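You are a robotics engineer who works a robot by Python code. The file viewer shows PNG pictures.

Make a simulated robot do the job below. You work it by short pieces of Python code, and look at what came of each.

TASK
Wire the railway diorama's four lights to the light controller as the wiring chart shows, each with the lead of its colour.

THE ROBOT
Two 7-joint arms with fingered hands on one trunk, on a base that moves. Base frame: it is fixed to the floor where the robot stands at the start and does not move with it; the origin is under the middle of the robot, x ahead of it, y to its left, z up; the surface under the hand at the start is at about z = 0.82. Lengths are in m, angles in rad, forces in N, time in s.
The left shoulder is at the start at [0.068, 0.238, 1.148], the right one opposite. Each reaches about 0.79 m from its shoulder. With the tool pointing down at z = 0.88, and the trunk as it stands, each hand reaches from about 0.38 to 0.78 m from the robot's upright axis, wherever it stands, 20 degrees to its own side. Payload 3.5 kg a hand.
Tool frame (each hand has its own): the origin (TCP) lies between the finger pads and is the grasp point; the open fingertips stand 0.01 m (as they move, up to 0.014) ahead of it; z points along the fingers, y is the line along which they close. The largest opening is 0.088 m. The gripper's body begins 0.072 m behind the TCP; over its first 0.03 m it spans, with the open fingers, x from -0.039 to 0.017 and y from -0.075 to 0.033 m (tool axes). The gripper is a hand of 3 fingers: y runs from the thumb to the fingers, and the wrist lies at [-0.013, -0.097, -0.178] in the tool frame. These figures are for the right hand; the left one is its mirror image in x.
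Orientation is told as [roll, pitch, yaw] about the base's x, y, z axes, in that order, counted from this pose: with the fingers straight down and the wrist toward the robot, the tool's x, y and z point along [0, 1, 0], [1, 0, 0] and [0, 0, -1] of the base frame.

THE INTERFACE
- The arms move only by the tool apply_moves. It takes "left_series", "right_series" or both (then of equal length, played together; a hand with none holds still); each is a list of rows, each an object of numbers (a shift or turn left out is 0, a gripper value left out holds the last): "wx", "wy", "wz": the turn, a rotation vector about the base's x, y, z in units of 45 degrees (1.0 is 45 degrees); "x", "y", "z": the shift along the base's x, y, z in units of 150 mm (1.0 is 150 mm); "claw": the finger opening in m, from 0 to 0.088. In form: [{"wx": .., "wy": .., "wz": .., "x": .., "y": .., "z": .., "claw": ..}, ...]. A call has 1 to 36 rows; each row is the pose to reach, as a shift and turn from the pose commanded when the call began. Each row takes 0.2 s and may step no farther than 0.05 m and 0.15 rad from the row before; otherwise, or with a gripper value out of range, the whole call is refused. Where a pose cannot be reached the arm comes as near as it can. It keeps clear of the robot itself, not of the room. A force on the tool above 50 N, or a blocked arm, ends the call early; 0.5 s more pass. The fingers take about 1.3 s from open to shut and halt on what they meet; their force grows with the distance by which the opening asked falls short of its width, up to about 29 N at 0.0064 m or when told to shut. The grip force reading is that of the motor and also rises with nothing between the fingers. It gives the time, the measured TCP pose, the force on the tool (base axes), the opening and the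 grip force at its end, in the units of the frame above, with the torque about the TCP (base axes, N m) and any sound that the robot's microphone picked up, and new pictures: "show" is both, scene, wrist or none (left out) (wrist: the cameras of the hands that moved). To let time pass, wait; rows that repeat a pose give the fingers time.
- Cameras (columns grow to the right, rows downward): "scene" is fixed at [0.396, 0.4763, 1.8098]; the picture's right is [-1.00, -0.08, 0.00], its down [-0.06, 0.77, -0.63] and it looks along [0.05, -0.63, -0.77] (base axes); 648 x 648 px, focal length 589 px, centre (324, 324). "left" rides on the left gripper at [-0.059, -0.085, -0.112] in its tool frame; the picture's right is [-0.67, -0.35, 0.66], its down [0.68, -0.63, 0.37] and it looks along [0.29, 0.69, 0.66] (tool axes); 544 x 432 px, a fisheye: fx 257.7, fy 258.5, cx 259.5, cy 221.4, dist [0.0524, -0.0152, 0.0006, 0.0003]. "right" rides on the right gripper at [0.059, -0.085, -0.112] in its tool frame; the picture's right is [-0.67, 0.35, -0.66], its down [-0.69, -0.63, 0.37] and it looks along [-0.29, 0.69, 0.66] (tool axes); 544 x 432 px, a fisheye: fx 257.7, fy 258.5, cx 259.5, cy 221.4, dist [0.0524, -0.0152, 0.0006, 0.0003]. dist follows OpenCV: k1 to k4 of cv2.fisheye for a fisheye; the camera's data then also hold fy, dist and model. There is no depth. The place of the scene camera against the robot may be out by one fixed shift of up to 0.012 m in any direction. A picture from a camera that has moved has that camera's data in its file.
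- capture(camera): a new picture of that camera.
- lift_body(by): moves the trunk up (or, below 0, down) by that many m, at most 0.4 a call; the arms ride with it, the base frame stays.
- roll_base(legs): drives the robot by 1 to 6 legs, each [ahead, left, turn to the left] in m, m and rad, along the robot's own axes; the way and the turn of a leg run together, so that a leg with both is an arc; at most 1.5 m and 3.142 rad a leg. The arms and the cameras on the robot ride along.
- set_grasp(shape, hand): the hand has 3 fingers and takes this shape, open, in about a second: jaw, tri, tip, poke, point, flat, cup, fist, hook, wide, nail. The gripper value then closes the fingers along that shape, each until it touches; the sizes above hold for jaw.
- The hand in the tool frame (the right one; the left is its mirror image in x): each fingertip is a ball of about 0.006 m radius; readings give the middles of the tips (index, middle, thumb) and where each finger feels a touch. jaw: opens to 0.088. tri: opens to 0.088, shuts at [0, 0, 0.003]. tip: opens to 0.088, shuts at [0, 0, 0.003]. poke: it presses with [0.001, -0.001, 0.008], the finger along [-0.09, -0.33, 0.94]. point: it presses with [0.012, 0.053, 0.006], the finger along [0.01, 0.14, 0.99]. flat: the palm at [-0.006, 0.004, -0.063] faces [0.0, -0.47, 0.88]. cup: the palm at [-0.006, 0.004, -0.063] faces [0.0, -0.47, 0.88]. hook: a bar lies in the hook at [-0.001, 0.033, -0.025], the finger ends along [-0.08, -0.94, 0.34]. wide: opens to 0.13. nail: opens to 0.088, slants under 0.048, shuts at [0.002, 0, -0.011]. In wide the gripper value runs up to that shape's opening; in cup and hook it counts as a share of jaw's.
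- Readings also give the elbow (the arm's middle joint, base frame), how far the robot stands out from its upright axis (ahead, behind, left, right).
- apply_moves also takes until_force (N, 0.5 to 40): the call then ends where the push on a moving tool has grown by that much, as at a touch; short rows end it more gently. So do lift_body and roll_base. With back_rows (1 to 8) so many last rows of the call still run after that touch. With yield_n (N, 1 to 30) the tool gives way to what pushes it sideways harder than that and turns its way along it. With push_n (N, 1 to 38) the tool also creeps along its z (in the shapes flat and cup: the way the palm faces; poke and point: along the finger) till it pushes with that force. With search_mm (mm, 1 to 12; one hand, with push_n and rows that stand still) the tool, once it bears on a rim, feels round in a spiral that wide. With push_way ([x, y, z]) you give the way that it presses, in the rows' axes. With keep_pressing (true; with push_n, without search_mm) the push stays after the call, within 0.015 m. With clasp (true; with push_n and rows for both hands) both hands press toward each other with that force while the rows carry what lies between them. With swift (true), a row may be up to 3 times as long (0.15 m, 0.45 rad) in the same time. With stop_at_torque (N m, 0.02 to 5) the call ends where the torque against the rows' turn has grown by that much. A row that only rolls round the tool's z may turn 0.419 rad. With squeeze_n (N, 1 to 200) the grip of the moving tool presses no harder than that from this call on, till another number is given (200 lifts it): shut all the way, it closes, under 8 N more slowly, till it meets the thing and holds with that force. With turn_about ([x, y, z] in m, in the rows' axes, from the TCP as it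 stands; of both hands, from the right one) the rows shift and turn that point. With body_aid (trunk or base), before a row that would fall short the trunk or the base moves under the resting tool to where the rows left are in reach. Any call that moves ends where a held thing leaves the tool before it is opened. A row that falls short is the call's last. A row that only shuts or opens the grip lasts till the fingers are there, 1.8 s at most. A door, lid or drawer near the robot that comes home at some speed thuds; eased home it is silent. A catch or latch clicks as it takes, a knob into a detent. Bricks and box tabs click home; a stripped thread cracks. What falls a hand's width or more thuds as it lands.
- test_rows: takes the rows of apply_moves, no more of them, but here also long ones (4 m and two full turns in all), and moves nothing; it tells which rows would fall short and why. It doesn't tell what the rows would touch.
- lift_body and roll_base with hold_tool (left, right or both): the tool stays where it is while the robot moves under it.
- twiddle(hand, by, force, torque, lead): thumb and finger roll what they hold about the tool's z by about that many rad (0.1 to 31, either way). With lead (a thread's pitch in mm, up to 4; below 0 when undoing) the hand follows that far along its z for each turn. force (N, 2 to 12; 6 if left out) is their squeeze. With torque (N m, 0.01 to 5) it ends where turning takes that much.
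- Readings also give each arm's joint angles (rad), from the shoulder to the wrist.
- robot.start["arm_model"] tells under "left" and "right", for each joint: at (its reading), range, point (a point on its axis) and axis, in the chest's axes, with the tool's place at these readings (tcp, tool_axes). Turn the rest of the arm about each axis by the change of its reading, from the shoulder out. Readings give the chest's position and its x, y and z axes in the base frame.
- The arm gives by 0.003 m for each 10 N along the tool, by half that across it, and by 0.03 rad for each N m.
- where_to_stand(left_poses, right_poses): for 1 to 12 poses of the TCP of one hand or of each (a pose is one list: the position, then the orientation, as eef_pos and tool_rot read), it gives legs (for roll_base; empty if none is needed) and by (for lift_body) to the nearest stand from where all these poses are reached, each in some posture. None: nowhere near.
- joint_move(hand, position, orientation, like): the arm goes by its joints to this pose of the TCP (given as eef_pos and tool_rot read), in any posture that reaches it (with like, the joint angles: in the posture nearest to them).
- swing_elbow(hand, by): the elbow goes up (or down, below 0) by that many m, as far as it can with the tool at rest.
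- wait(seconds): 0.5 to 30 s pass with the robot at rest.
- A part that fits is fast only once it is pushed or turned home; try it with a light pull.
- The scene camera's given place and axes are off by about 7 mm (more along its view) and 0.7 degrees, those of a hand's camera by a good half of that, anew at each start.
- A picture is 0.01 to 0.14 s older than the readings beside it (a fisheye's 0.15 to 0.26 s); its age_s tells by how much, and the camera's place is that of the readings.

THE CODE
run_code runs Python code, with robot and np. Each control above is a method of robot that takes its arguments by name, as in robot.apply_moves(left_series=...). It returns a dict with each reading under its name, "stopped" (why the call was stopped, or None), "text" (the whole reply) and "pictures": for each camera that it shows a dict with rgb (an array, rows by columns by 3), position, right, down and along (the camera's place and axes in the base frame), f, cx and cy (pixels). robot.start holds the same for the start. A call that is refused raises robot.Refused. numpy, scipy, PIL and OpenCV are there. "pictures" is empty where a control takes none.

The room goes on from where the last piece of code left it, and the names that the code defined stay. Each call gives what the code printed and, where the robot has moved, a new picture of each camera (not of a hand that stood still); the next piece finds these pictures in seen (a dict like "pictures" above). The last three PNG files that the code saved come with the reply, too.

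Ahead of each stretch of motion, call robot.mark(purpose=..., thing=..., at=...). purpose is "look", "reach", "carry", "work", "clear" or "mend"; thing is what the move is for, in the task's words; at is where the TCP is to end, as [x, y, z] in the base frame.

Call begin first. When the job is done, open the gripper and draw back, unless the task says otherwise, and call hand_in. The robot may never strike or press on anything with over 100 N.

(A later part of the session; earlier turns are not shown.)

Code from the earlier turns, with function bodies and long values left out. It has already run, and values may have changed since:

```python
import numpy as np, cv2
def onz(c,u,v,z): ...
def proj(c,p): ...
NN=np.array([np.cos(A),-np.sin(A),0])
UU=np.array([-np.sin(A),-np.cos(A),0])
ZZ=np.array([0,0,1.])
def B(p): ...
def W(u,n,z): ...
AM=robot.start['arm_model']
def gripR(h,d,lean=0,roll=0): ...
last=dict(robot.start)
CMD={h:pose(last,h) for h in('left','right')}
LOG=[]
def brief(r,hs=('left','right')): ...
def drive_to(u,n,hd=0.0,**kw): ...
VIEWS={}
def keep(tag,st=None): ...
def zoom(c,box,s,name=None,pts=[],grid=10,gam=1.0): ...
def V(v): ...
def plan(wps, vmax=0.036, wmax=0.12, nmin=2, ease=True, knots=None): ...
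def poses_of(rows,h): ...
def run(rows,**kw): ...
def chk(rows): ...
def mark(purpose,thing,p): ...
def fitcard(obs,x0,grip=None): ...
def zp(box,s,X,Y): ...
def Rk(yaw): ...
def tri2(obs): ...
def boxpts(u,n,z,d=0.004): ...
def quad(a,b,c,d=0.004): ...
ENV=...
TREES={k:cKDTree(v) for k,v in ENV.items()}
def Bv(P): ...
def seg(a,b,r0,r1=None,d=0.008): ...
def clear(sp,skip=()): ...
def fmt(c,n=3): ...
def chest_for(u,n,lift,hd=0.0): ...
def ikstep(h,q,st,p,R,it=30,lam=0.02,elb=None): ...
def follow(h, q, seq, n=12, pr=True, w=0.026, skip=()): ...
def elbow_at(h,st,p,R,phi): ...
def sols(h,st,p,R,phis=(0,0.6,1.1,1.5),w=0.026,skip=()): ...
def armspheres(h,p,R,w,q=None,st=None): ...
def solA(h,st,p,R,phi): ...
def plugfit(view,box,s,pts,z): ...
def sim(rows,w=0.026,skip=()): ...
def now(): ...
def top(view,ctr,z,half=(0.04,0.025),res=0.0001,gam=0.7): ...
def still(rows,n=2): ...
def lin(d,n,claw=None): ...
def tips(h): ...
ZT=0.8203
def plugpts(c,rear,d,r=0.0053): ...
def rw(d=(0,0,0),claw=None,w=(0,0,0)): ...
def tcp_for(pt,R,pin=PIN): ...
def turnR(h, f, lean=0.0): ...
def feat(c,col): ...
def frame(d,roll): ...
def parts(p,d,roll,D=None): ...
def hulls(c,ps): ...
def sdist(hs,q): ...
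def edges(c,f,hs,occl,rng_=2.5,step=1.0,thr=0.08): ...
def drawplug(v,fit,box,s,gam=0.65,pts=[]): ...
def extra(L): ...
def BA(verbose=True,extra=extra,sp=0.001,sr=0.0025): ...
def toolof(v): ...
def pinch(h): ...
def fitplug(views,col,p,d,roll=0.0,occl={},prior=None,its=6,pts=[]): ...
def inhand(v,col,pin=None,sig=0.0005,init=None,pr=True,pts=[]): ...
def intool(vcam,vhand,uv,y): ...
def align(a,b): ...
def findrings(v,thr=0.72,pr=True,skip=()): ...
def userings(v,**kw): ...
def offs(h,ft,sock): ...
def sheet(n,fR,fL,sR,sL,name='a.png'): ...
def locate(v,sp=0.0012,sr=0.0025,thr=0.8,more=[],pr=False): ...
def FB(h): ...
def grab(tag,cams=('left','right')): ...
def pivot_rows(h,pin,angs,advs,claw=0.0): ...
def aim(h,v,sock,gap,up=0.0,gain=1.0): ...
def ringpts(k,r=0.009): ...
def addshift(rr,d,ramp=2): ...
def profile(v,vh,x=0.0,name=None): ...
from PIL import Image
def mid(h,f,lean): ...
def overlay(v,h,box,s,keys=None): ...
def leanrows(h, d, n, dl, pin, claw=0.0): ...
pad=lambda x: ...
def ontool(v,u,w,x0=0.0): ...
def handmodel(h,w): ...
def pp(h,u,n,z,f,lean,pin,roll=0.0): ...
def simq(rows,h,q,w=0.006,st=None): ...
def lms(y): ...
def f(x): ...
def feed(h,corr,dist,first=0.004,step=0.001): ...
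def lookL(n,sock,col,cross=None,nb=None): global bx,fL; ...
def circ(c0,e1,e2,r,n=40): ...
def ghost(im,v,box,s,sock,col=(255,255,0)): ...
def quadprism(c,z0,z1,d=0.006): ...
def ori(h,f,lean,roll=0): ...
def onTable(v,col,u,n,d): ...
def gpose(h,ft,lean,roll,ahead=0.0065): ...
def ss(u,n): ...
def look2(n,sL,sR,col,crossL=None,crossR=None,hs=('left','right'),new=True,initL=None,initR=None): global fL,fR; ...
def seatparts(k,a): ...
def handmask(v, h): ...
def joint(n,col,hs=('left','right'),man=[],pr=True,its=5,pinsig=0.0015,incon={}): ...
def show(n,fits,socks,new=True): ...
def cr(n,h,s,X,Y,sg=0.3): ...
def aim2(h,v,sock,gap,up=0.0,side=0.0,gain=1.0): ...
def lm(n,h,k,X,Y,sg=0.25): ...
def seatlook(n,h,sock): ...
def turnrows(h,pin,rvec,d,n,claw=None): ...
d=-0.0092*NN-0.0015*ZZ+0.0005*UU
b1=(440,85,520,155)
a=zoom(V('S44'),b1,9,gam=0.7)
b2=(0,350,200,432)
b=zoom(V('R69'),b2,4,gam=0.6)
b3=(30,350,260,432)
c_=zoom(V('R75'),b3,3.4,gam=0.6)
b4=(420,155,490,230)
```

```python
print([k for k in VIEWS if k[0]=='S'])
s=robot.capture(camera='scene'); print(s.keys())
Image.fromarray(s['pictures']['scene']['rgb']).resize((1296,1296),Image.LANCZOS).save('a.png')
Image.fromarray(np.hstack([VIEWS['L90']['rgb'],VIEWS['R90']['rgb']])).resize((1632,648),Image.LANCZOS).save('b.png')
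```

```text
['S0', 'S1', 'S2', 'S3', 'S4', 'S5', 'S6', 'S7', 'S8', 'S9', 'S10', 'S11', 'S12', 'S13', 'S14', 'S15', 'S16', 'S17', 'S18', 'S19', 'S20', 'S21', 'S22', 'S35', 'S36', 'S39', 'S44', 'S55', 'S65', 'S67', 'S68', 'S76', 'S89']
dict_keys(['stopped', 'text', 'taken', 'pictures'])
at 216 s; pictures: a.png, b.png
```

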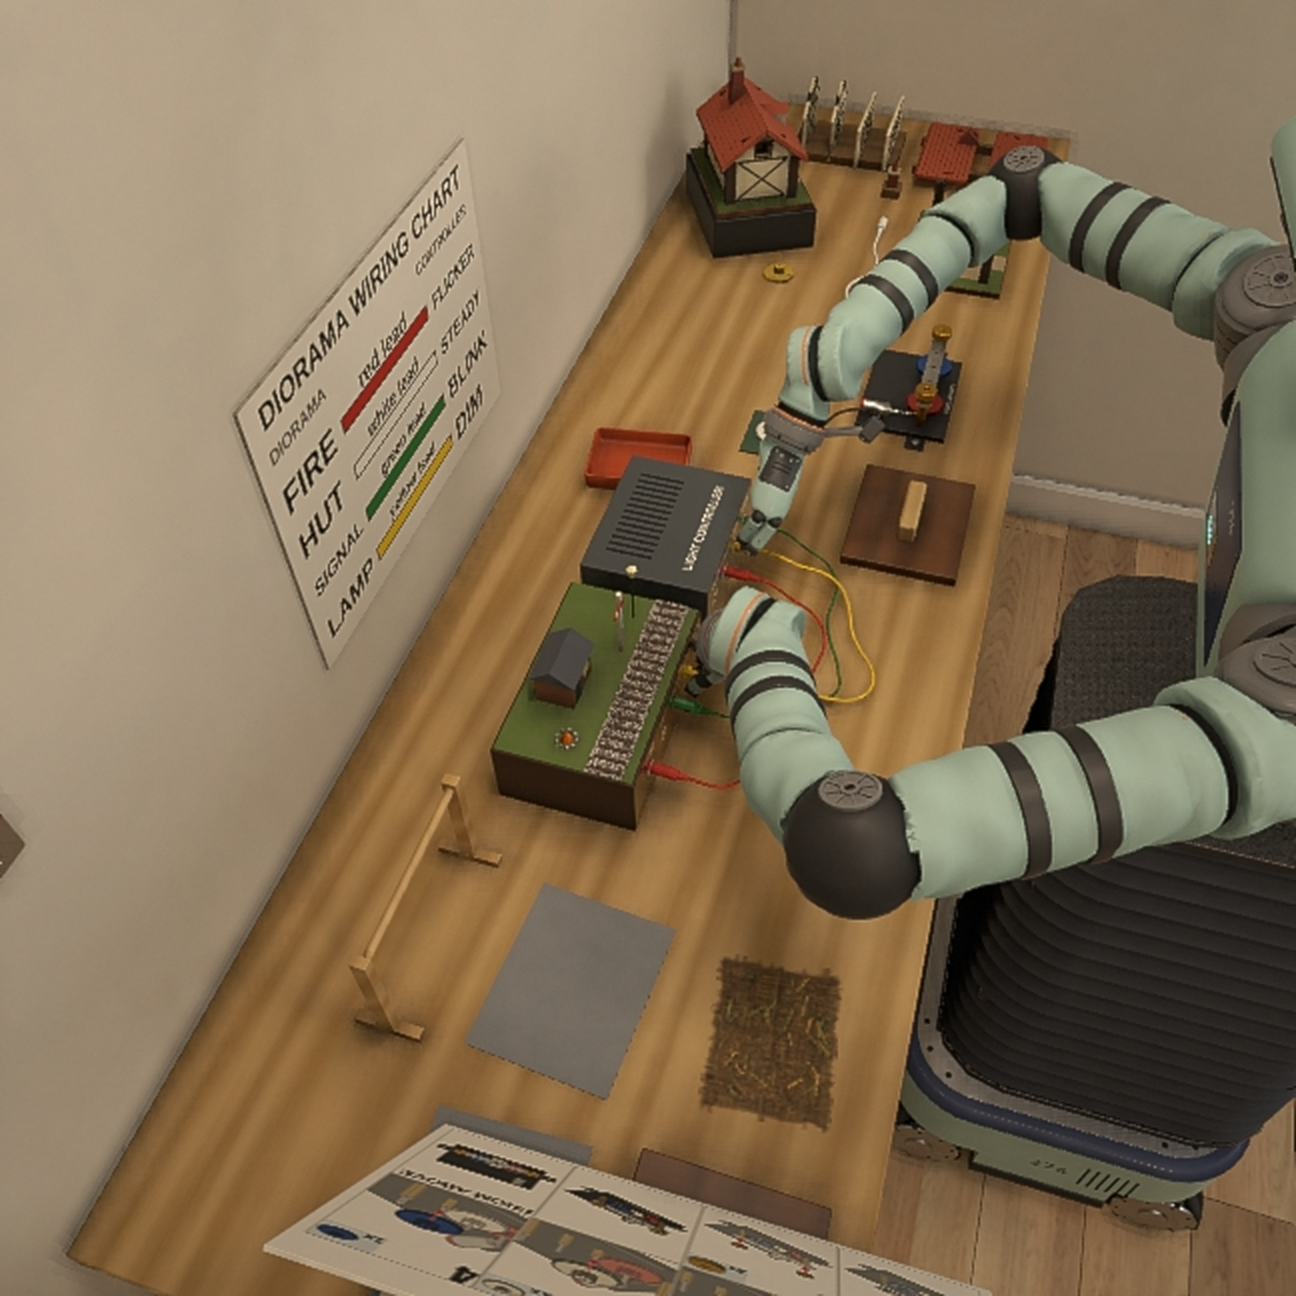

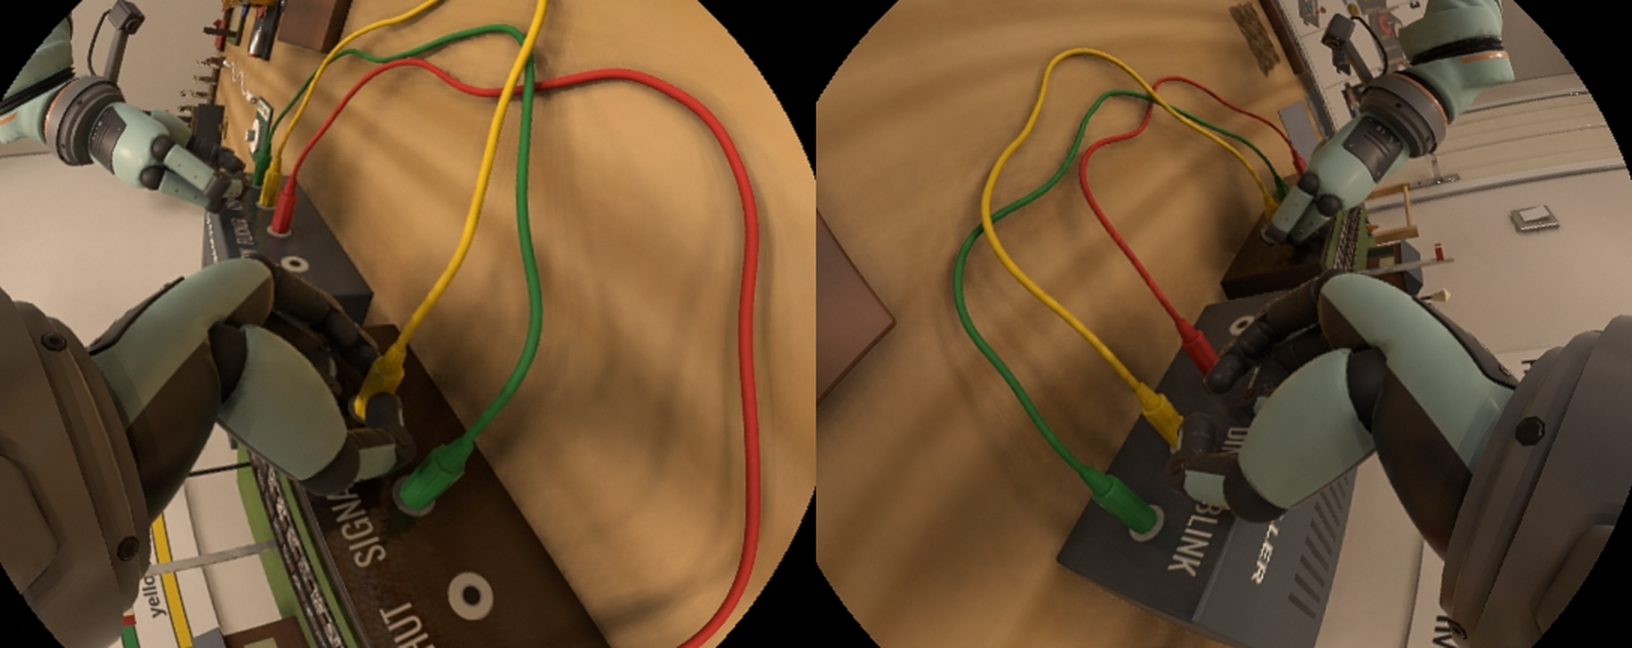

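```python
c=V('S44')
box=(395,55,535,195)
zoom(c,box,9,'a.png',gam=0.8,pts=[W(1.075,-0.024,ZT+0.005),W(0.966,-0.097,0.83),W(1.107,-0.097,0.83),W(0.966,-0.187,0.83),W(1.107,-0.187,0.83)])
for (b,t) in [((459,136),(462,115)),((467,110),(470,90)),((491,141),(496,120))]:
    p=onz(c,*b,0.832); print(B(p))
    best=min((np.linalg.norm(proj(c,p+dz*ZZ)-np.array(t)),dz) for dz in np.arange(0,0.15,0.001)); print(best,0.832+best[1])
for k,v in ENV.items(): print(k,np.round(np.array(v).min(0),3),np.round(np.array(v).max(0),3))
```

```text
[ 0.9574 -0.0981  0.832 ]
(np.float64(0.8441790480237124), np.float64(0.065)) 0.897
[ 1.098  -0.0982  0.832 ]
(np.float64(0.7592100831482826), np.float64(0.063)) 0.895
[ 0.9582 -0.1876  0.832 ]
(np.float64(0.12999208196233467), np.float64(0.065)) 0.897
dio [-0.015  0.005  0.82 ] [0.202 0.143 0.903]
ctl [0.229 0.005 0.82 ] [0.409 0.144 0.899]
hut [0.045 0.077 0.9  ] [0.102 0.123 0.959]
signal [0.105 0.058 0.9  ] [0.133 0.067 0.986]
lamp [0.168 0.061 0.9  ] [0.179 0.071 0.978]
rack [-0.262  0.112  0.82 ] [-0.079  0.174  0.953]
tray [0.43 0.09 0.82] [0.525 0.22  0.845]
card [-0.485 -0.365  0.838] [-0.325  0.062  1.102]
press [ 0.39 -0.24  0.82] [ 0.56  -0.1    0.865]
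gearbox [ 0.62 -0.19  0.82] [ 0.8   -0.07   0.895]
house [0.93  0.063 0.82 ] [1.18 0.29 1.05]
posts [ 0.945 -0.21   0.82 ] [ 1.13  -0.074  0.925]
at 216 s; pictures: a.png
```

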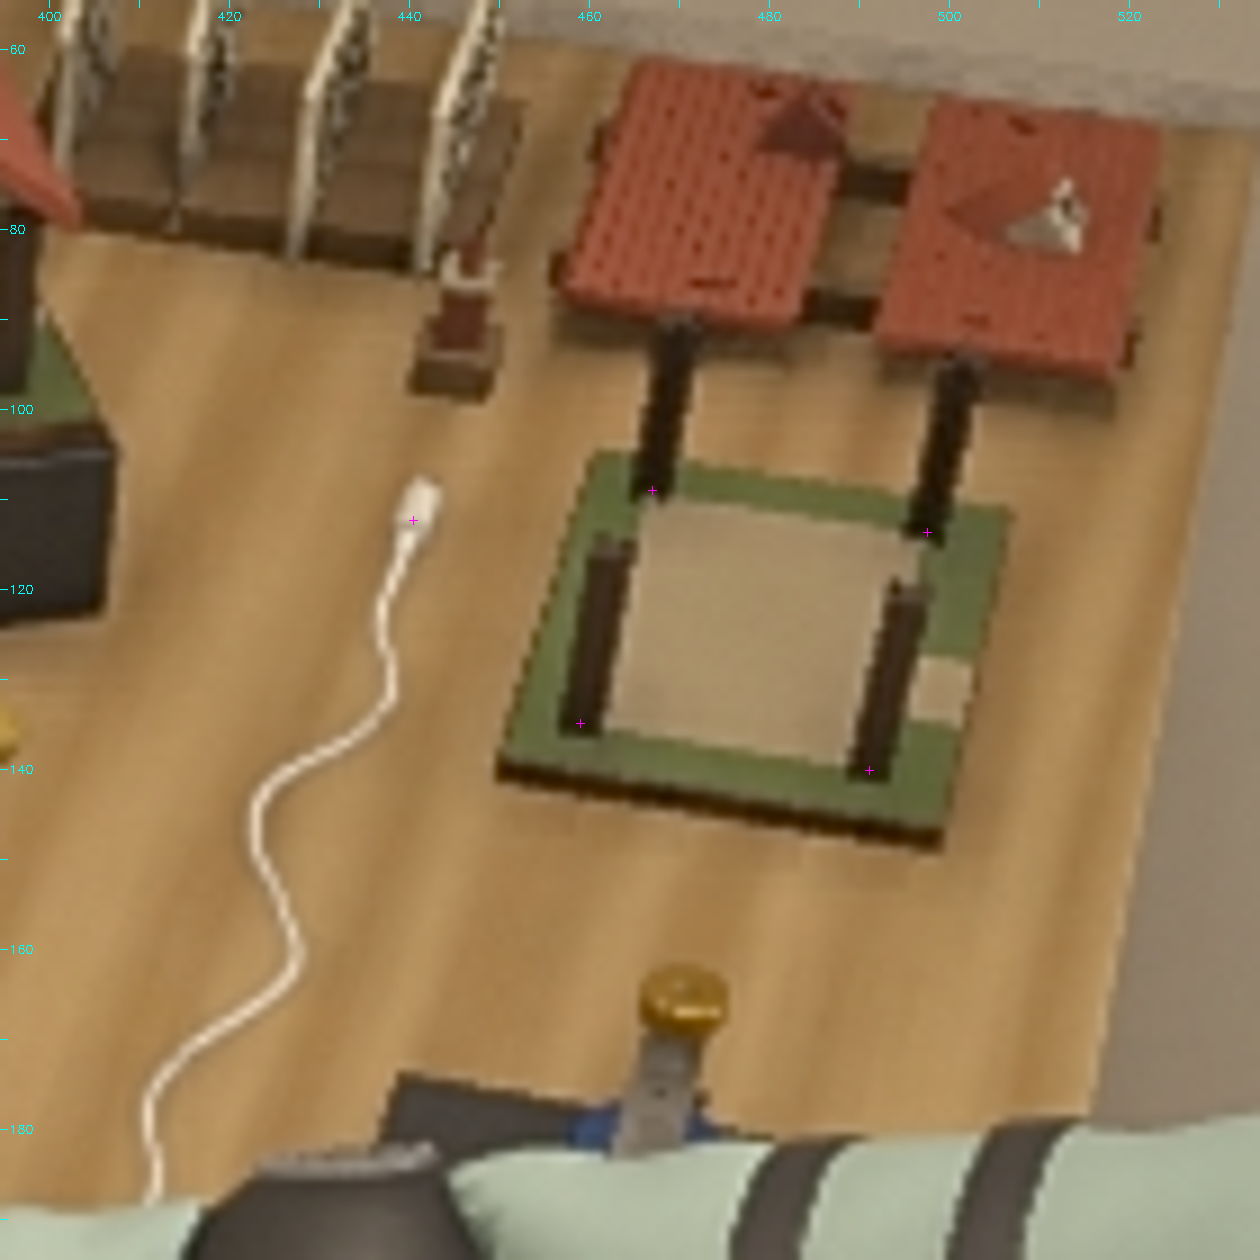

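```python
from scipy.spatial import cKDTree
ps=[boxpts((u-0.011,u+0.011),(n-0.007,n+0.007),(0.82,0.903)) for u in(0.962,1.103) for n in(-0.098,-0.188)]
ps.append(boxpts((0.925,1.14),(-0.215,-0.075),(0.82,0.834)))
ENV['posts']=np.vstack(ps); TREES['posts']=cKDTree(ENV['posts'])
c=V('S44')
for nm,uv,z in [('chim base FL',(440.5,99),ZT),('chim base FR',(449,99.5),ZT),('house base near-front',(407,122.5),ZT),('gear',(389,136),ZT+0.005),('rackFL',(404,80),ZT),('rackFR',(443,85),ZT),('roof',(456,89),ZT+0.01)]:
    print(nm,B(onz(c,*uv,z)))
ENV['chim']=boxpts((1.145,1.185),(-0.035,-0.005),(0.82,0.875)); TREES['chim']=cKDTree(ENV['chim'])
for lean in(0.15,0.2,0.25):
  for roll in (-0.03,):
    for h,u,n,d in(('left',0.665,-0.016,-UU),('right',1.075,-0.024,UU)):
        R=gripR(h,d,lean,roll); p=tcp_for(W(u,n,ZT+0.006),R,[-0.003 if h=='left' else 0.003,-0.001,-0.0108])
        print(lean,roll,h,fmt(clear(armspheres(h,p,R,0.02)),5))
print(last['left_joint angles'],last['right_joint angles'])
```

```text
chim base FL [ 1.1572 -0.0094  0.8203]
chim base FR [ 1.1616 -0.0349  0.8203]
house base near-front [1.0017 0.0606 0.8203]
gear [0.9118 0.0932 0.8253]
rackFL [1.2376 0.1236 0.8203]
rackFR [ 1.2415 -0.0015  0.8203]
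roof [ 1.2105 -0.0464  0.8303]
0.15 -0.03 left palm/gearbox 0 flange/gearbox 2 fing/gearbox 6 cam/gearbox 11 l6/gearbox 21
0.15 -0.03 right flange/posts -1 fing/posts 7 palm/posts 13 l6/posts 17 cam/posts 18
0.2 -0.03 left palm/gearbox 0 flange/gearbox 1 fing/gearbox 6 cam/gearbox 7 l6/gearbox 21
0.2 -0.03 right flange/posts 0 fing/posts 7 cam/posts 12 palm/posts 14 l6/posts 20
0.25 -0.03 left palm/gearbox 0 flange/gearbox 1 cam/gearbox 2 fing/gearbox 6 l6/gearbox 20
0.25 -0.03 right flange/posts 3 fing/posts 7 cam/posts 7 palm/posts 17 l6/posts 23
[1.457, 0.929, -1.581, 1.82, 1.203, -0.649, -0.051] [1.391, 1.042, -1.433, 1.808, 1.717, -0.723, -0.426]
at 216 s; pictures: none, as the robot has not moved
```

```python
for h in ('right',):
    o=handmodel(h,0.014)
    for k,v in o.items(): print(k,len(v),np.round(v[0],3),np.round(v[-1],3))
VIEWS['S90']=dict(s['pictures']['scene'],cam='scene')
locate('L90',thr=0.75)
def drawsp(v,sp,box,s,gam=0.7,keys=None):
    c=V(v); im=zoom(c,box,s,gam=gam)
    for k,a in sp.items():
        if keys and k not in keys: continue
        m=np.zeros(im.shape[:2],np.uint8)
        for x in a:
            uv=proj(c,x[:3]); d=x[:3]-c['position']; e=np.cross(d,c['down']); e/=np.linalg.norm(e); r=np.linalg.norm(proj(c,x[:3]+e*x[3])-uv)
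            cv2.circle(m,tuple(int(t) for t in np.round((uv+0.5-np.array(box[:2]))*s)),int(r*s),255,-1)
        cs,_=cv2.findContours(m,cv2.RETR_EXTERNAL,cv2.CHAIN_APPROX_NONE); cv2.drawContours(im,cs,-1,(255,255,0),1)
    return im
sp=armspheres('right',*CMD['right'],0.014)
a=drawsp('L90',sp,(0,0,200,170),5); b=drawsp('S90',sp,(350,140,470,290),5.667)
Image.fromarray(np.hstack([a,b[:850]])).save('a.png')
zoom(V('S90'),(410,150,500,240),12,'b.png',gam=0.7)
```

```text
fing 65 [ 0.003  0.013 -0.01   0.006] [ 0.    -0.025 -0.07   0.018]
palm 8 [-0.004  0.012 -0.065  0.02 ] [-0.011 -0.03  -0.095  0.027]
flange 16 [ 0.015 -0.048 -0.113  0.014] [ 0.015 -0.048 -0.113  0.014]
l6 7 [-0.013 -0.068 -0.14   0.038] [-0.013 -0.097 -0.178  0.046]
cam 10 [ 0.064 -0.097 -0.123  0.02 ] [ 0.02  -0.06  -0.118  0.008]
L90 ['d2', 'c1'] dv [ 0.1  1.5 -1.2  0.6 -0.1 -0.2] res [ 0.  0.  0. -0.]
at 216 s; pictures: a.png, b.png
```

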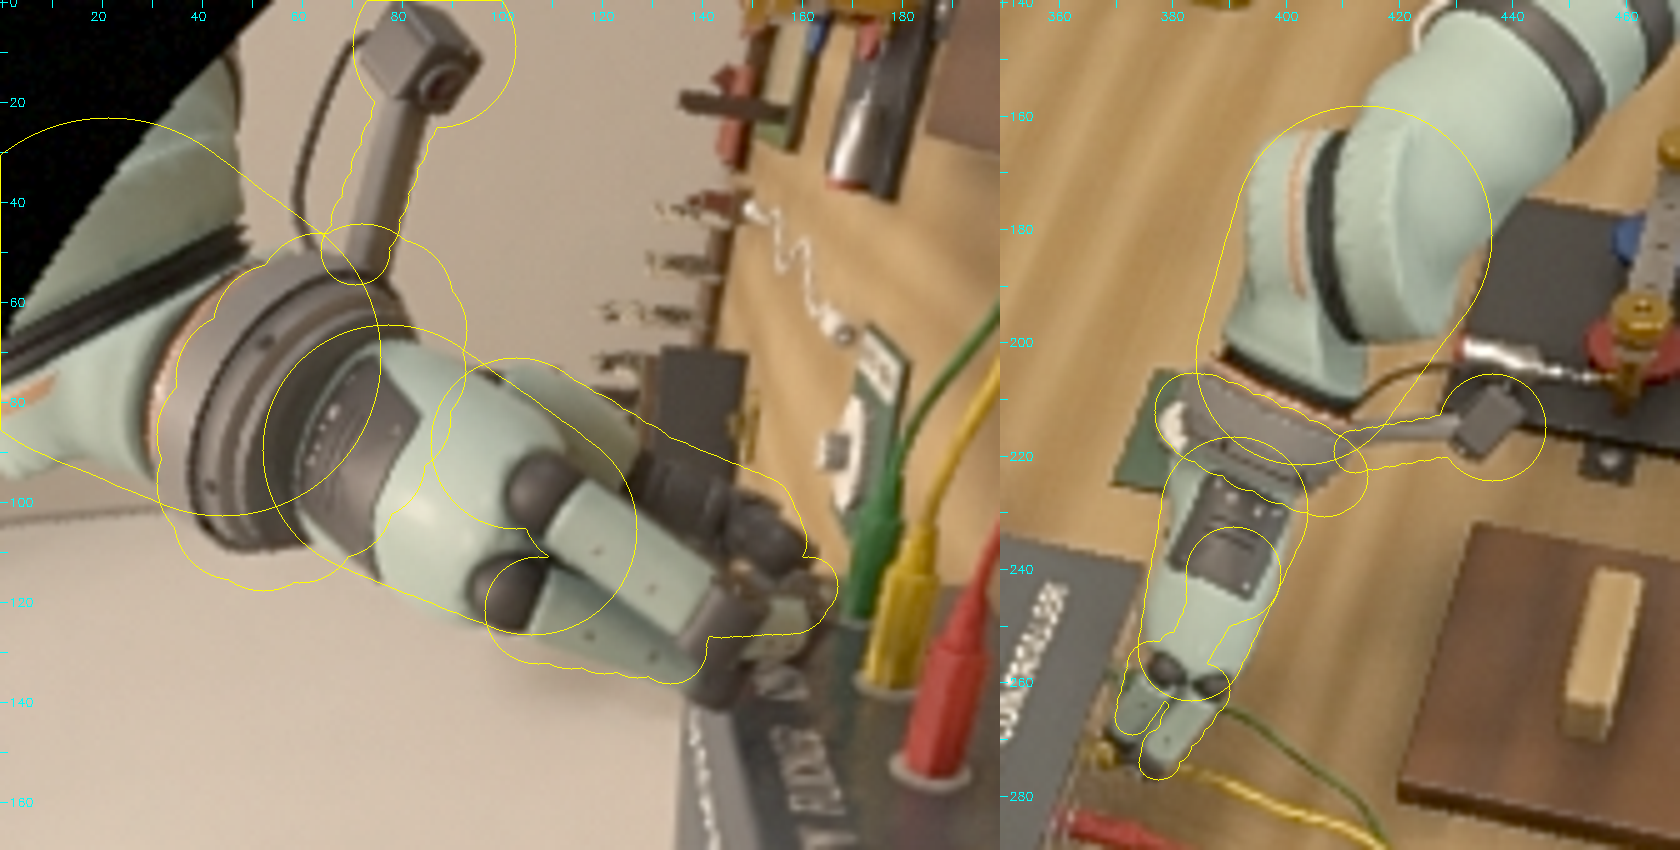

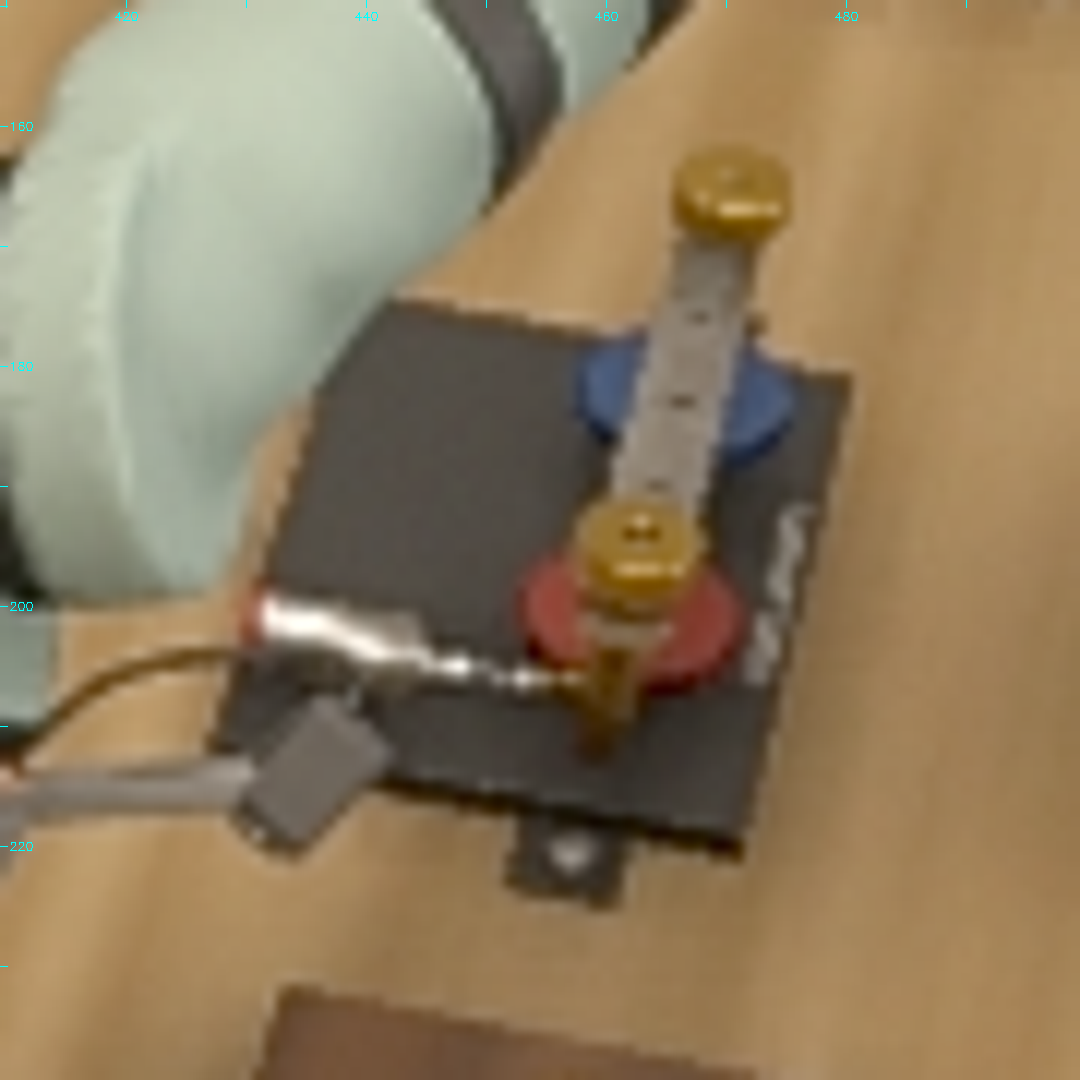

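```python
ENV['gearbox']=np.vstack([boxpts((0.62,0.80),(-0.195,-0.065),(0.82,0.832)),boxpts((0.65,0.68),(-0.125,-0.063),(0.83,0.86)),boxpts((0.62,0.80),(-0.168,-0.132),(0.83,0.897))]); TREES['gearbox']=cKDTree(ENV['gearbox'])
for lean in(0.2,0.25,0.3):
  for roll in (-0.03,0.01):
    for h,u,n,d in(('left',0.665,-0.016,-UU),('right',1.075,-0.024,UU)):
        R=gripR(h,d,lean,roll); p=tcp_for(W(u,n,ZT+0.006),R,[-0.003 if h=='left' else 0.003,-0.001,-0.0108])
        print(lean,roll,h,fmt(clear(armspheres(h,p,R,0.02)),4))
for l in LOG[-12:]:
    print([x for x in l.split('\n') if x.startswith(('clock','right_eef','right_width','right_ft','left_eef'))])
now()
```

```text
0.2 -0.03 left fing/gearbox -1 cam/gearbox 10 palm/gearbox 25 flange/gearbox 33
0.2 -0.03 right flange/posts 0 fing/posts 7 cam/posts 12 palm/posts 14
0.2 0.01 left fing/gearbox 0 cam/gearbox 15 palm/gearbox 28 flange/gearbox 37
0.2 0.01 right flange/posts 3 fing/posts 7 cam/posts 13 palm/posts 18
0.25 -0.03 left fing/gearbox -1 cam/gearbox 7 palm/gearbox 25 flange/gearbox 33
0.25 -0.03 right flange/posts 3 fing/posts 7 cam/posts 7 palm/posts 17
0.25 0.01 left fing/gearbox 0 cam/gearbox 12 palm/gearbox 27 flange/gearbox 37
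0.25 0.01 right flange/posts 5 fing/posts 7 cam/posts 7 palm/posts 20
0.3 -0.03 left fing/gearbox -1 cam/gearbox 4 palm/gearbox 25 flange/gearbox 32
0.3 -0.03 right cam/posts 3 flange/posts 6 fing/posts 7 palm/posts 19
0.3 0.01 left fing/gearbox 0 cam/gearbox 9 palm/gearbox 27 flange/gearbox 37
0.3 0.01 right cam/posts 2 fing/posts 7 flange/posts 8 palm/posts 22
['clock: 191.5', 'left_eef_pos: [0.3976, -0.1162, 0.9914]', 'right_eef_pos: [0.3017, -0.5263, 0.992]', 'right_ft_force: [0.4, 0.0, 0.0]', 'right_width: 0.0063']
['clock: 194.9', 'left_eef_pos: [0.3778, -0.2445, 0.863]', 'right_eef_pos: [0.3342, -0.4248, 0.8636]', 'right_ft_force: [-0.2, -0.3, 0.6]', 'right_width: 0.0059']
['clock: 196.4', 'left_eef_pos: [0.4018, -0.2511, 0.8499]', 'right_eef_pos: [0.3535, -0.4289, 0.8511]', 'right_ft_force: [0.2, 0.1, 0.2]', 'right_width: 0.0059']
['clock: 198.9', 'left_eef_pos: [0.4018, -0.2516, 0.8496]', 'right_eef_pos: [0.3644, -0.4321, 0.8507]', 'right_ft_force: [-0.8, -1.8, 0.1]', 'right_width: 0.0058']
['clock: 202.2', 'left_eef_pos: [0.4013, -0.2519, 0.849]', 'right_eef_pos: [0.3747, -0.4328, 0.8515]', 'right_ft_force: [-12.4, 4.0, -5.2]', 'right_width: 0.0043']
['clock: 203.5', 'left_eef_pos: [0.4017, -0.2514, 0.8504]', 'right_eef_pos: [0.3704, -0.4345, 0.8501]', 'right_ft_force: [2.5, -1.4, -1.9]', 'right_width: 0.0037']
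['clock: 205.8', 'left_eef_pos: [0.4027, -0.2514, 0.8508]', 'right_eef_pos: [0.3635, -0.4331, 0.8767]', 'right_ft_force: [0.8, -0.1, 0.2]', 'right_width: 0.014']
['clock: 208.2', 'left_eef_pos: [0.4089, -0.2508, 0.8514]', 'right_eef_pos: [0.3635, -0.433, 0.8766]', 'right_ft_force: [0.0, 1.0, -0.5]', 'right_width: 0.0136']
['clock: 209.8', 'left_eef_pos: [0.4107, -0.2534, 0.8512]', 'right_eef_pos: [0.3632, -0.4335, 0.8768]', 'right_ft_force: [-0.2, -0.1, -0.7]', 'right_width: 0.0136']
['clock: 212.3', 'left_eef_pos: [0.4152, -0.2567, 0.8503]', 'right_eef_pos: [0.3636, -0.4332, 0.8765]', 'right_ft_force: [-1.1, 0.0, -0.2]', 'right_width: 0.0136']
['clock: 214.7', 'left_eef_pos: [0.42, -0.2555, 0.8509]', 'right_eef_pos: [0.3635, -0.4312, 0.8762]', 'right_ft_force: [-0.5, -0.5, 0.9]', 'right_width: 0.0136']
['clock: 216.0', 'left_eef_pos: [0.4175, -0.2538, 0.8507]', 'right_eef_pos: [0.3635, -0.4325, 0.8748]', 'right_ft_force: [0.3, -0.1, -0.6]', 'right_width: 0.0136']
left fing/dio 6 palm/dio 15 fing/ctl 36
right fing/ctl 15 palm/ctl 32 flange/ctl 70
at 216 s; pictures: none, as the robot has not moved
```

```python
p,R=CMD['left']
d=0.026*ZZ-0.010*NN
mark('clear','yellow lead',p+d)
rows={'left_series':[rw((0,0,0),0.009),rw((0,0,0),0.0135),rw(d*0.12,0.0135),rw(d*0.35,0.0135),rw(d*0.65,0.0135),rw(d*0.9,0.0135),rw(d,0.0135)]}
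r=run(rows); tips('left')
# plan the way up into the pick posture
ST=(0.87,-0.53); du=ST[0]-B(list(last['robot x, y, heading'][:2])+[0])[0]
PINL=[-0.003,-0.001,-0.0108]; PINR=[0.003,-0.001,-0.0108]
def pw(h,u,n,z,f,lean,roll,cl): 
    p,R,_=pp(h,u,n,z,f,lean,PINL if h=='left' else PINR,roll); return (p,R,cl)
wps={'left':[pw('left',0.135,-0.045,0.915,0.85,0.3,0.08,0.016),pw('left',0.665-du,-0.025,0.945,0,0.25,0,0.02)],
     'right':[pw('right',0.355,-0.045,0.915,0.85,0.25,0.04,0.016),pw('right',1.075-du,-0.03,0.945,0,0.25,0,0.02)]}
rows=plan(wps); chk(rows); sim(rows,0.02)
```

```text
t 218.8 stopped: None | base [ 0.2374 -0.5322] 0.009 chest [-0.1004, -0.2172, 1.1476]
  left B [ 0.153  -0.0134  0.8791] rot [0.489, 0.118, -1.746] F [0.4, 0.1, 1.2] T [-0.01, 0.0, -0.02] w 0.0138 g 0.0 elb [-0.1685 -0.2072  1.1542] q [1.501, 0.976, -1.569, 1.902, 1.236, -0.698, -0.01]
  >> left joints allow a turn about the tool's z of: [4.712, -2.793]
   left tips [[-0.0023, 0.0134, -0.01], [0.0068, -0.0029, -0.0401], [-0.0019, -0.0128, -0.0119]] touch None
15 rows: ['every row is in reach']
left q [ 1.63  1.14 -1.58  2.08  1.34 -1.59  1.85] err 0.0000 elb [-0.191 -0.231  1.201] path fing/dio 23 end fing/dio 37 fing/hut 57 fing/signal 70
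right q [ 1.56  1.17 -1.5   2.12  1.34 -1.65  1.87] err 0.0000 elb [ 0.672 -0.231  1.189] path fing/ctl 22 end fing/ctl 53 palm/ctl 86 fing/press 105
at 219 s; pictures: scene, left
```

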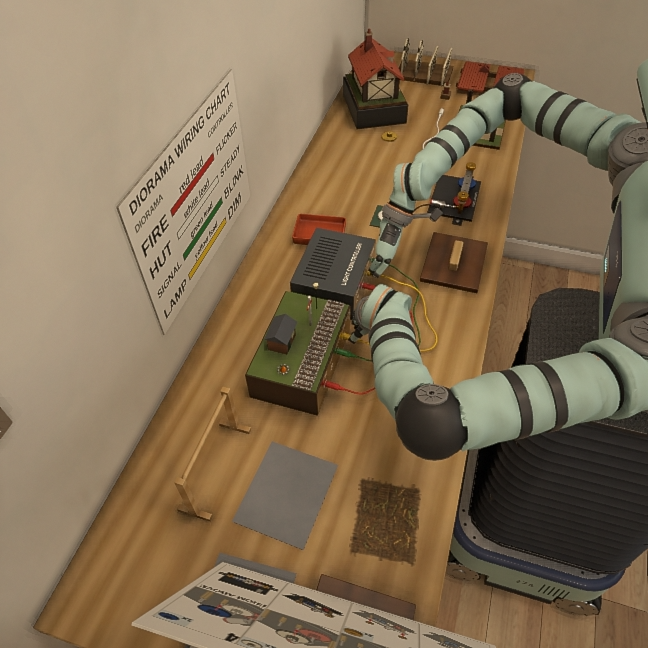

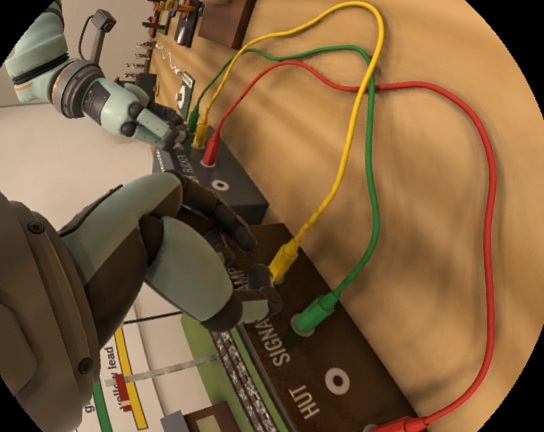

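```python
keep('91')
st0=chest_for(0.2374,-0.5322,0,0.009); st1=chest_for(0.87,-0.53,0)
for h,u,n in(('left',0.665,-0.016),('right',1.075,-0.024)):
    q=last[h+'_joint angles']
    for p,R in poses_of(rows,h): q,_,_,_=ikstep(h,q,last,p,R,8)
    a=pw(h,u-du,n-0.008,0.945,0,0.25,0,0.02); b=pw(h,u,n-0.008,0.945,0,0.25,0,0.02); c_=pw(h,u,n,ZT+0.046,0,0.25,0,0.02); d_=pw(h,u,n,ZT+0.006,0,0.25,0,0.02)
    follow(h,q,[(a[0],a[1],st0),(b[0],b[1],st1),(c_[0],c_[1],st1),(d_[0],d_[1],st1)],n=30,w=0.02)
print(np.round(AM['left']['range'],2))
Image.fromarray(np.hstack([VIEWS['S0']['rgb'],VIEWS['S20']['rgb']])).save('a.png')
```

```text
left [ 0.659 -0.023  0.935] q [ 1.62  1.15 -1.58  2.09  1.34 -1.59  1.86] err 0.000 0.000 elb [ 0.44 -0.23  1.2 ] | path fing/signal 32 | end fing/gearbox 79 cam/gearbox 122 flange/gearbox 125
  left [ 0.659 -0.015  0.857] q [ 1.47  1.04 -1.63  1.97  1.12 -1.49  1.89] err 0.000 0.000 elb [ 0.45 -0.22  1.15] | path fing/gearbox 6 | end fing/gearbox 6 cam/gearbox 46 flange/gearbox 58
  left [ 0.659 -0.015  0.817] q [ 1.4   0.99 -1.66  1.9   1.01 -1.45  1.91] err 0.000 0.000 elb [ 0.46 -0.21  1.13] | path fing/gearbox 0 | end fing/gearbox 0 cam/gearbox 11 palm/gearbox 27
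  right [ 1.081 -0.031  0.935] q [ 1.56  1.16 -1.5   2.12  1.34 -1.65  1.87] err 0.000 0.000 elb [ 1.3  -0.23  1.19] | path fing/posts 42 | end fing/posts 45 fing/house 71 palm/house 91
  right [ 1.081 -0.023  0.857] q [ 1.4   1.06 -1.56  2.    1.11 -1.55  1.89] err 0.000 0.000 elb [ 1.29 -0.22  1.14] | path fing/posts 24 | end fing/posts 27 palm/posts 39 flange/posts 41
  right [ 1.081 -0.023  0.817] q [ 1.33  1.   -1.59  1.94  1.01 -1.5   1.9 ] err 0.000 0.000 elb [ 1.29 -0.22  1.12] | path flange/posts 4 | end flange/posts 4 fing/posts 7 cam/posts 7
[[-1.15  2.97]
 [-0.4   2.57]
 [-2.57  2.57]
 [ 0.03  2.51]
 [-2.86  2.86]
 [-2.86  2.86]
 [-3.    3.  ]]
at 219 s; pictures: a.png
```

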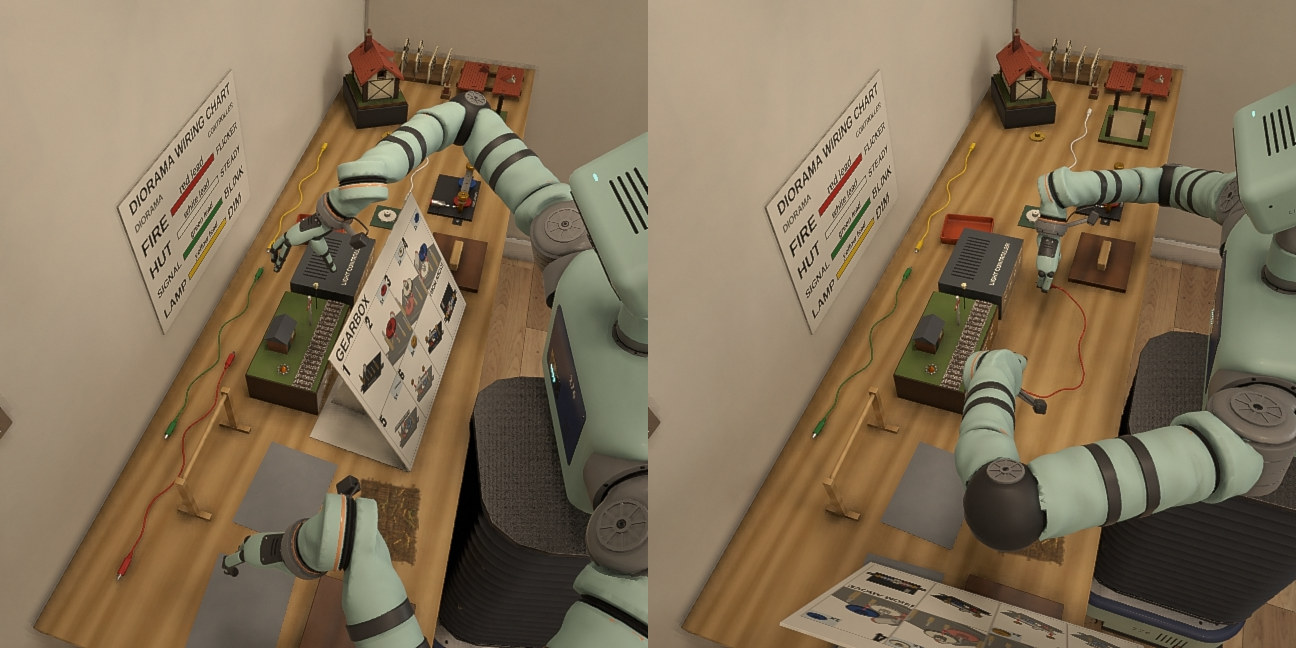

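```python
mark('reach','white lead',W(0.665,-0.016,0.815))
r=run(rows); assert r['stopped'] is None
keep_=grab('92',('left','right','scene'))
r=drive_to(*ST); brief(r)
grab('93',('left','right','scene')); now()
Image.fromarray(np.hstack([VIEWS['L92']['rgb'],VIEWS['R92']['rgb']])).resize((1632,648),Image.LANCZOS).save('a.png')
Image.fromarray(np.hstack([VIEWS['L93']['rgb'],VIEWS['R93']['rgb']])).resize((1632,648),Image.LANCZOS).save('b.png')
```

```text
t 222.4 stopped: None | base [ 0.2374 -0.5322] 0.009 chest [-0.1009, -0.217, 1.1478]
  left B [ 0.0269 -0.026   0.9337] rot [0.248, -0.002, -0.229] F [-0.1, 0.0, 0.0] T [0.0, 0.0, -0.03] w 0.0187 g 0.0 elb [-0.1934 -0.2309  1.1968] q [1.606, 1.147, -1.557, 2.103, 1.337, -1.618, 1.874]
  right B [ 0.4459 -0.0299  0.9362] rot [-0.249, 0.003, -0.229] F [-0.6, 1.1, 0.3] T [0.03, -0.03, -0.03] w 0.0186 g 0.1 elb [ 0.6731 -0.2351  1.1909] q [1.552, 1.173, -1.491, 2.136, 1.353, -1.667, 1.874]
  >> left joints allow a turn about the tool's z of: [2.618, -0.873]
  >> right joints allow a turn about the tool's z of: [0.873, -2.618]
t 226.2 stopped: None | base [ 0.8865 -0.528 ] 0.004 chest [-0.2466, -0.8492, 1.1488]
  left B [ 0.6771 -0.0219  0.9335] rot [0.249, -0.004, -0.23] F [-0.9, -0.5, 0.1] T [0.0, 0.02, 0.0] w 0.0187 g 0.1 elb [ 0.4573 -0.226   1.1975] q [1.606, 1.147, -1.557, 2.103, 1.335, -1.618, 1.874]
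  right B [ 1.0977 -0.0266  0.9357] rot [-0.25, 0.003, -0.233] F [-0.1, 0.5, -0.2] T [-0.01, 0.04, 0.03] w 0.0186 g 0.0 elb [ 1.3239 -0.2321  1.1908] q [1.552, 1.173, -1.491, 2.135, 1.353, -1.663, 1.871]
left fing/gearbox 77 cam/gearbox 120 flange/gearbox 123
right fing/posts 45 fing/house 75 fing/chim 81
at 226 s; pictures: scene, right, left, a.png, b.png
```

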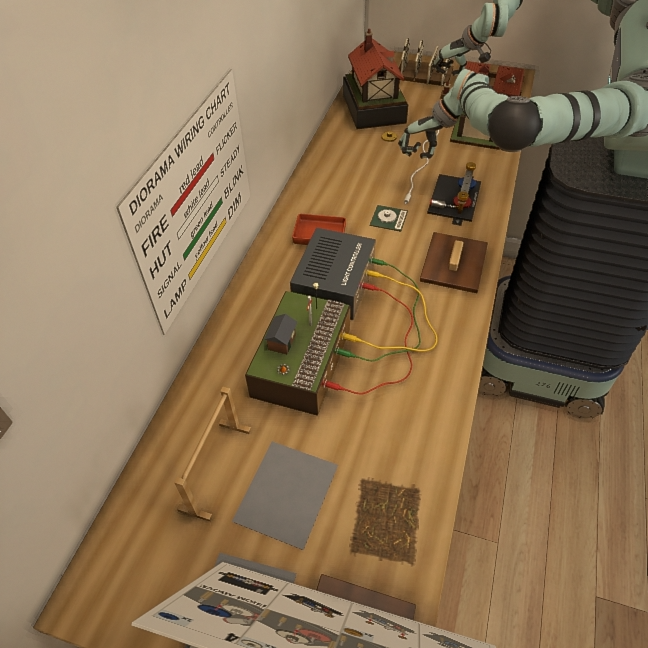

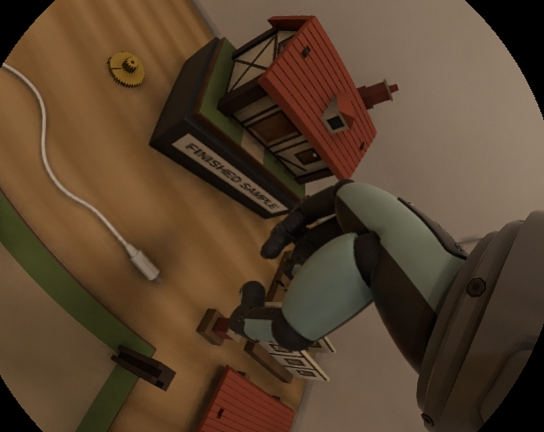

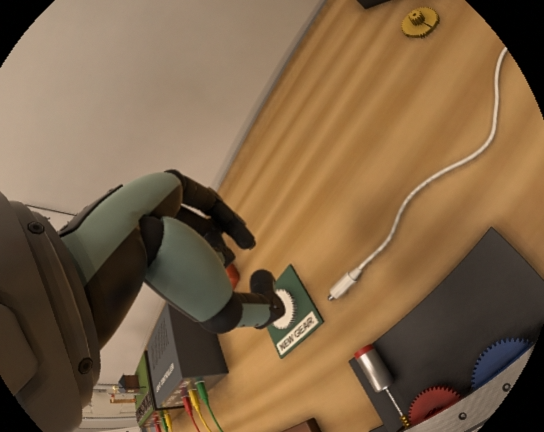

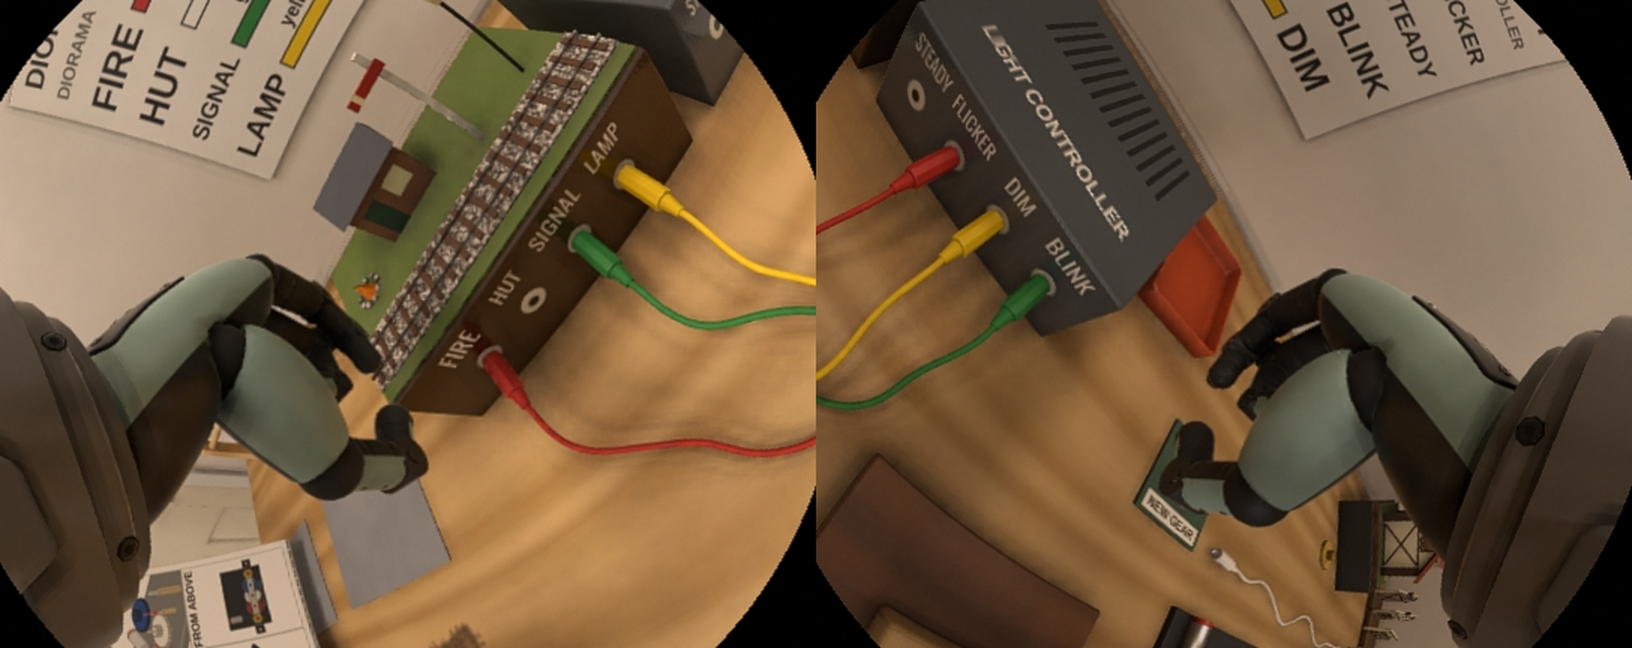

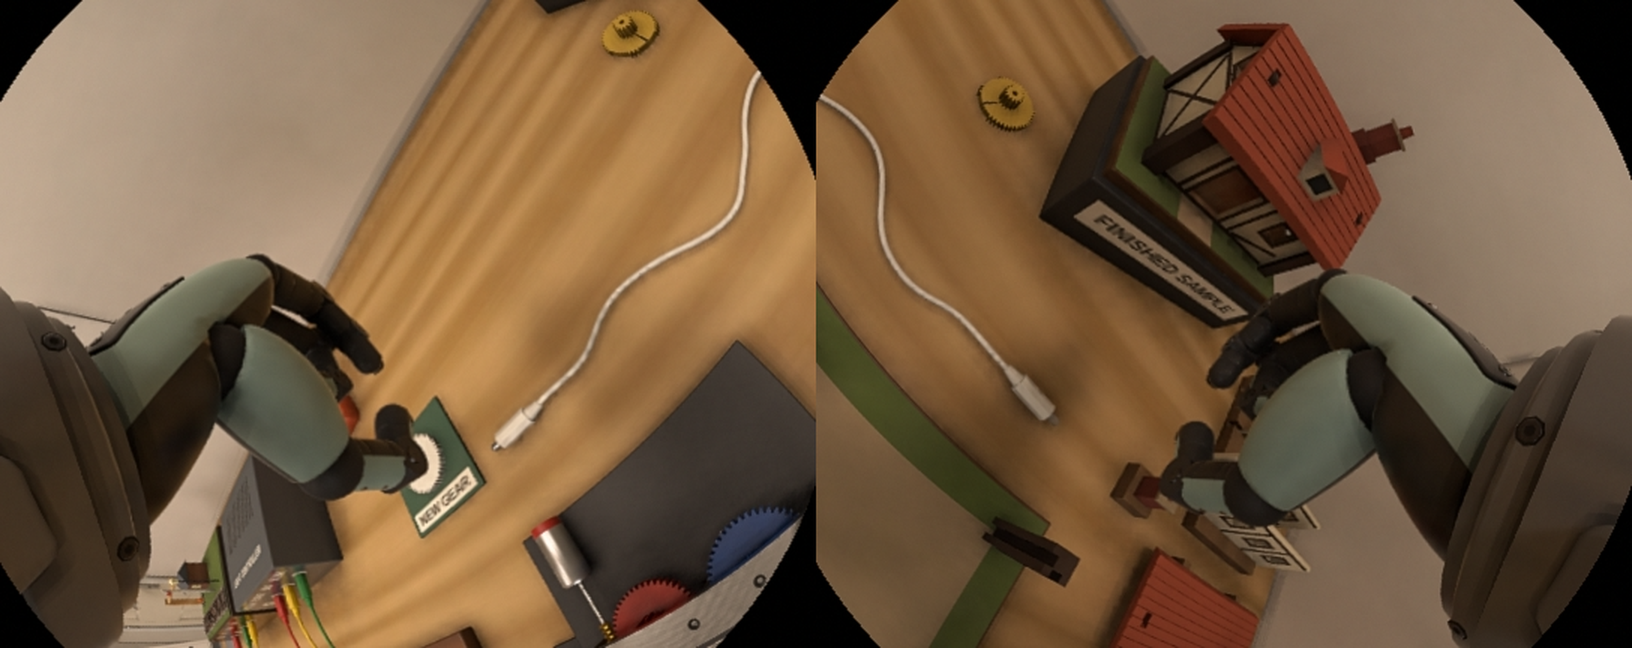

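```python
a=top('L93',(0.665,-0.016),ZT+0.0055); b=top('R93',(1.08,-0.024),ZT+0.0055)
Image.fromarray(np.hstack([a,b])).save('a.png')
a=zoom(V('L93'),(320,310,440,430),7,gam=0.7); b=zoom(V('R93'),(90,300,210,420),7,gam=0.55)
Image.fromarray(np.hstack([a,b])).save('b.png')
```

```text
at 226 s; pictures: a.png, b.png
```

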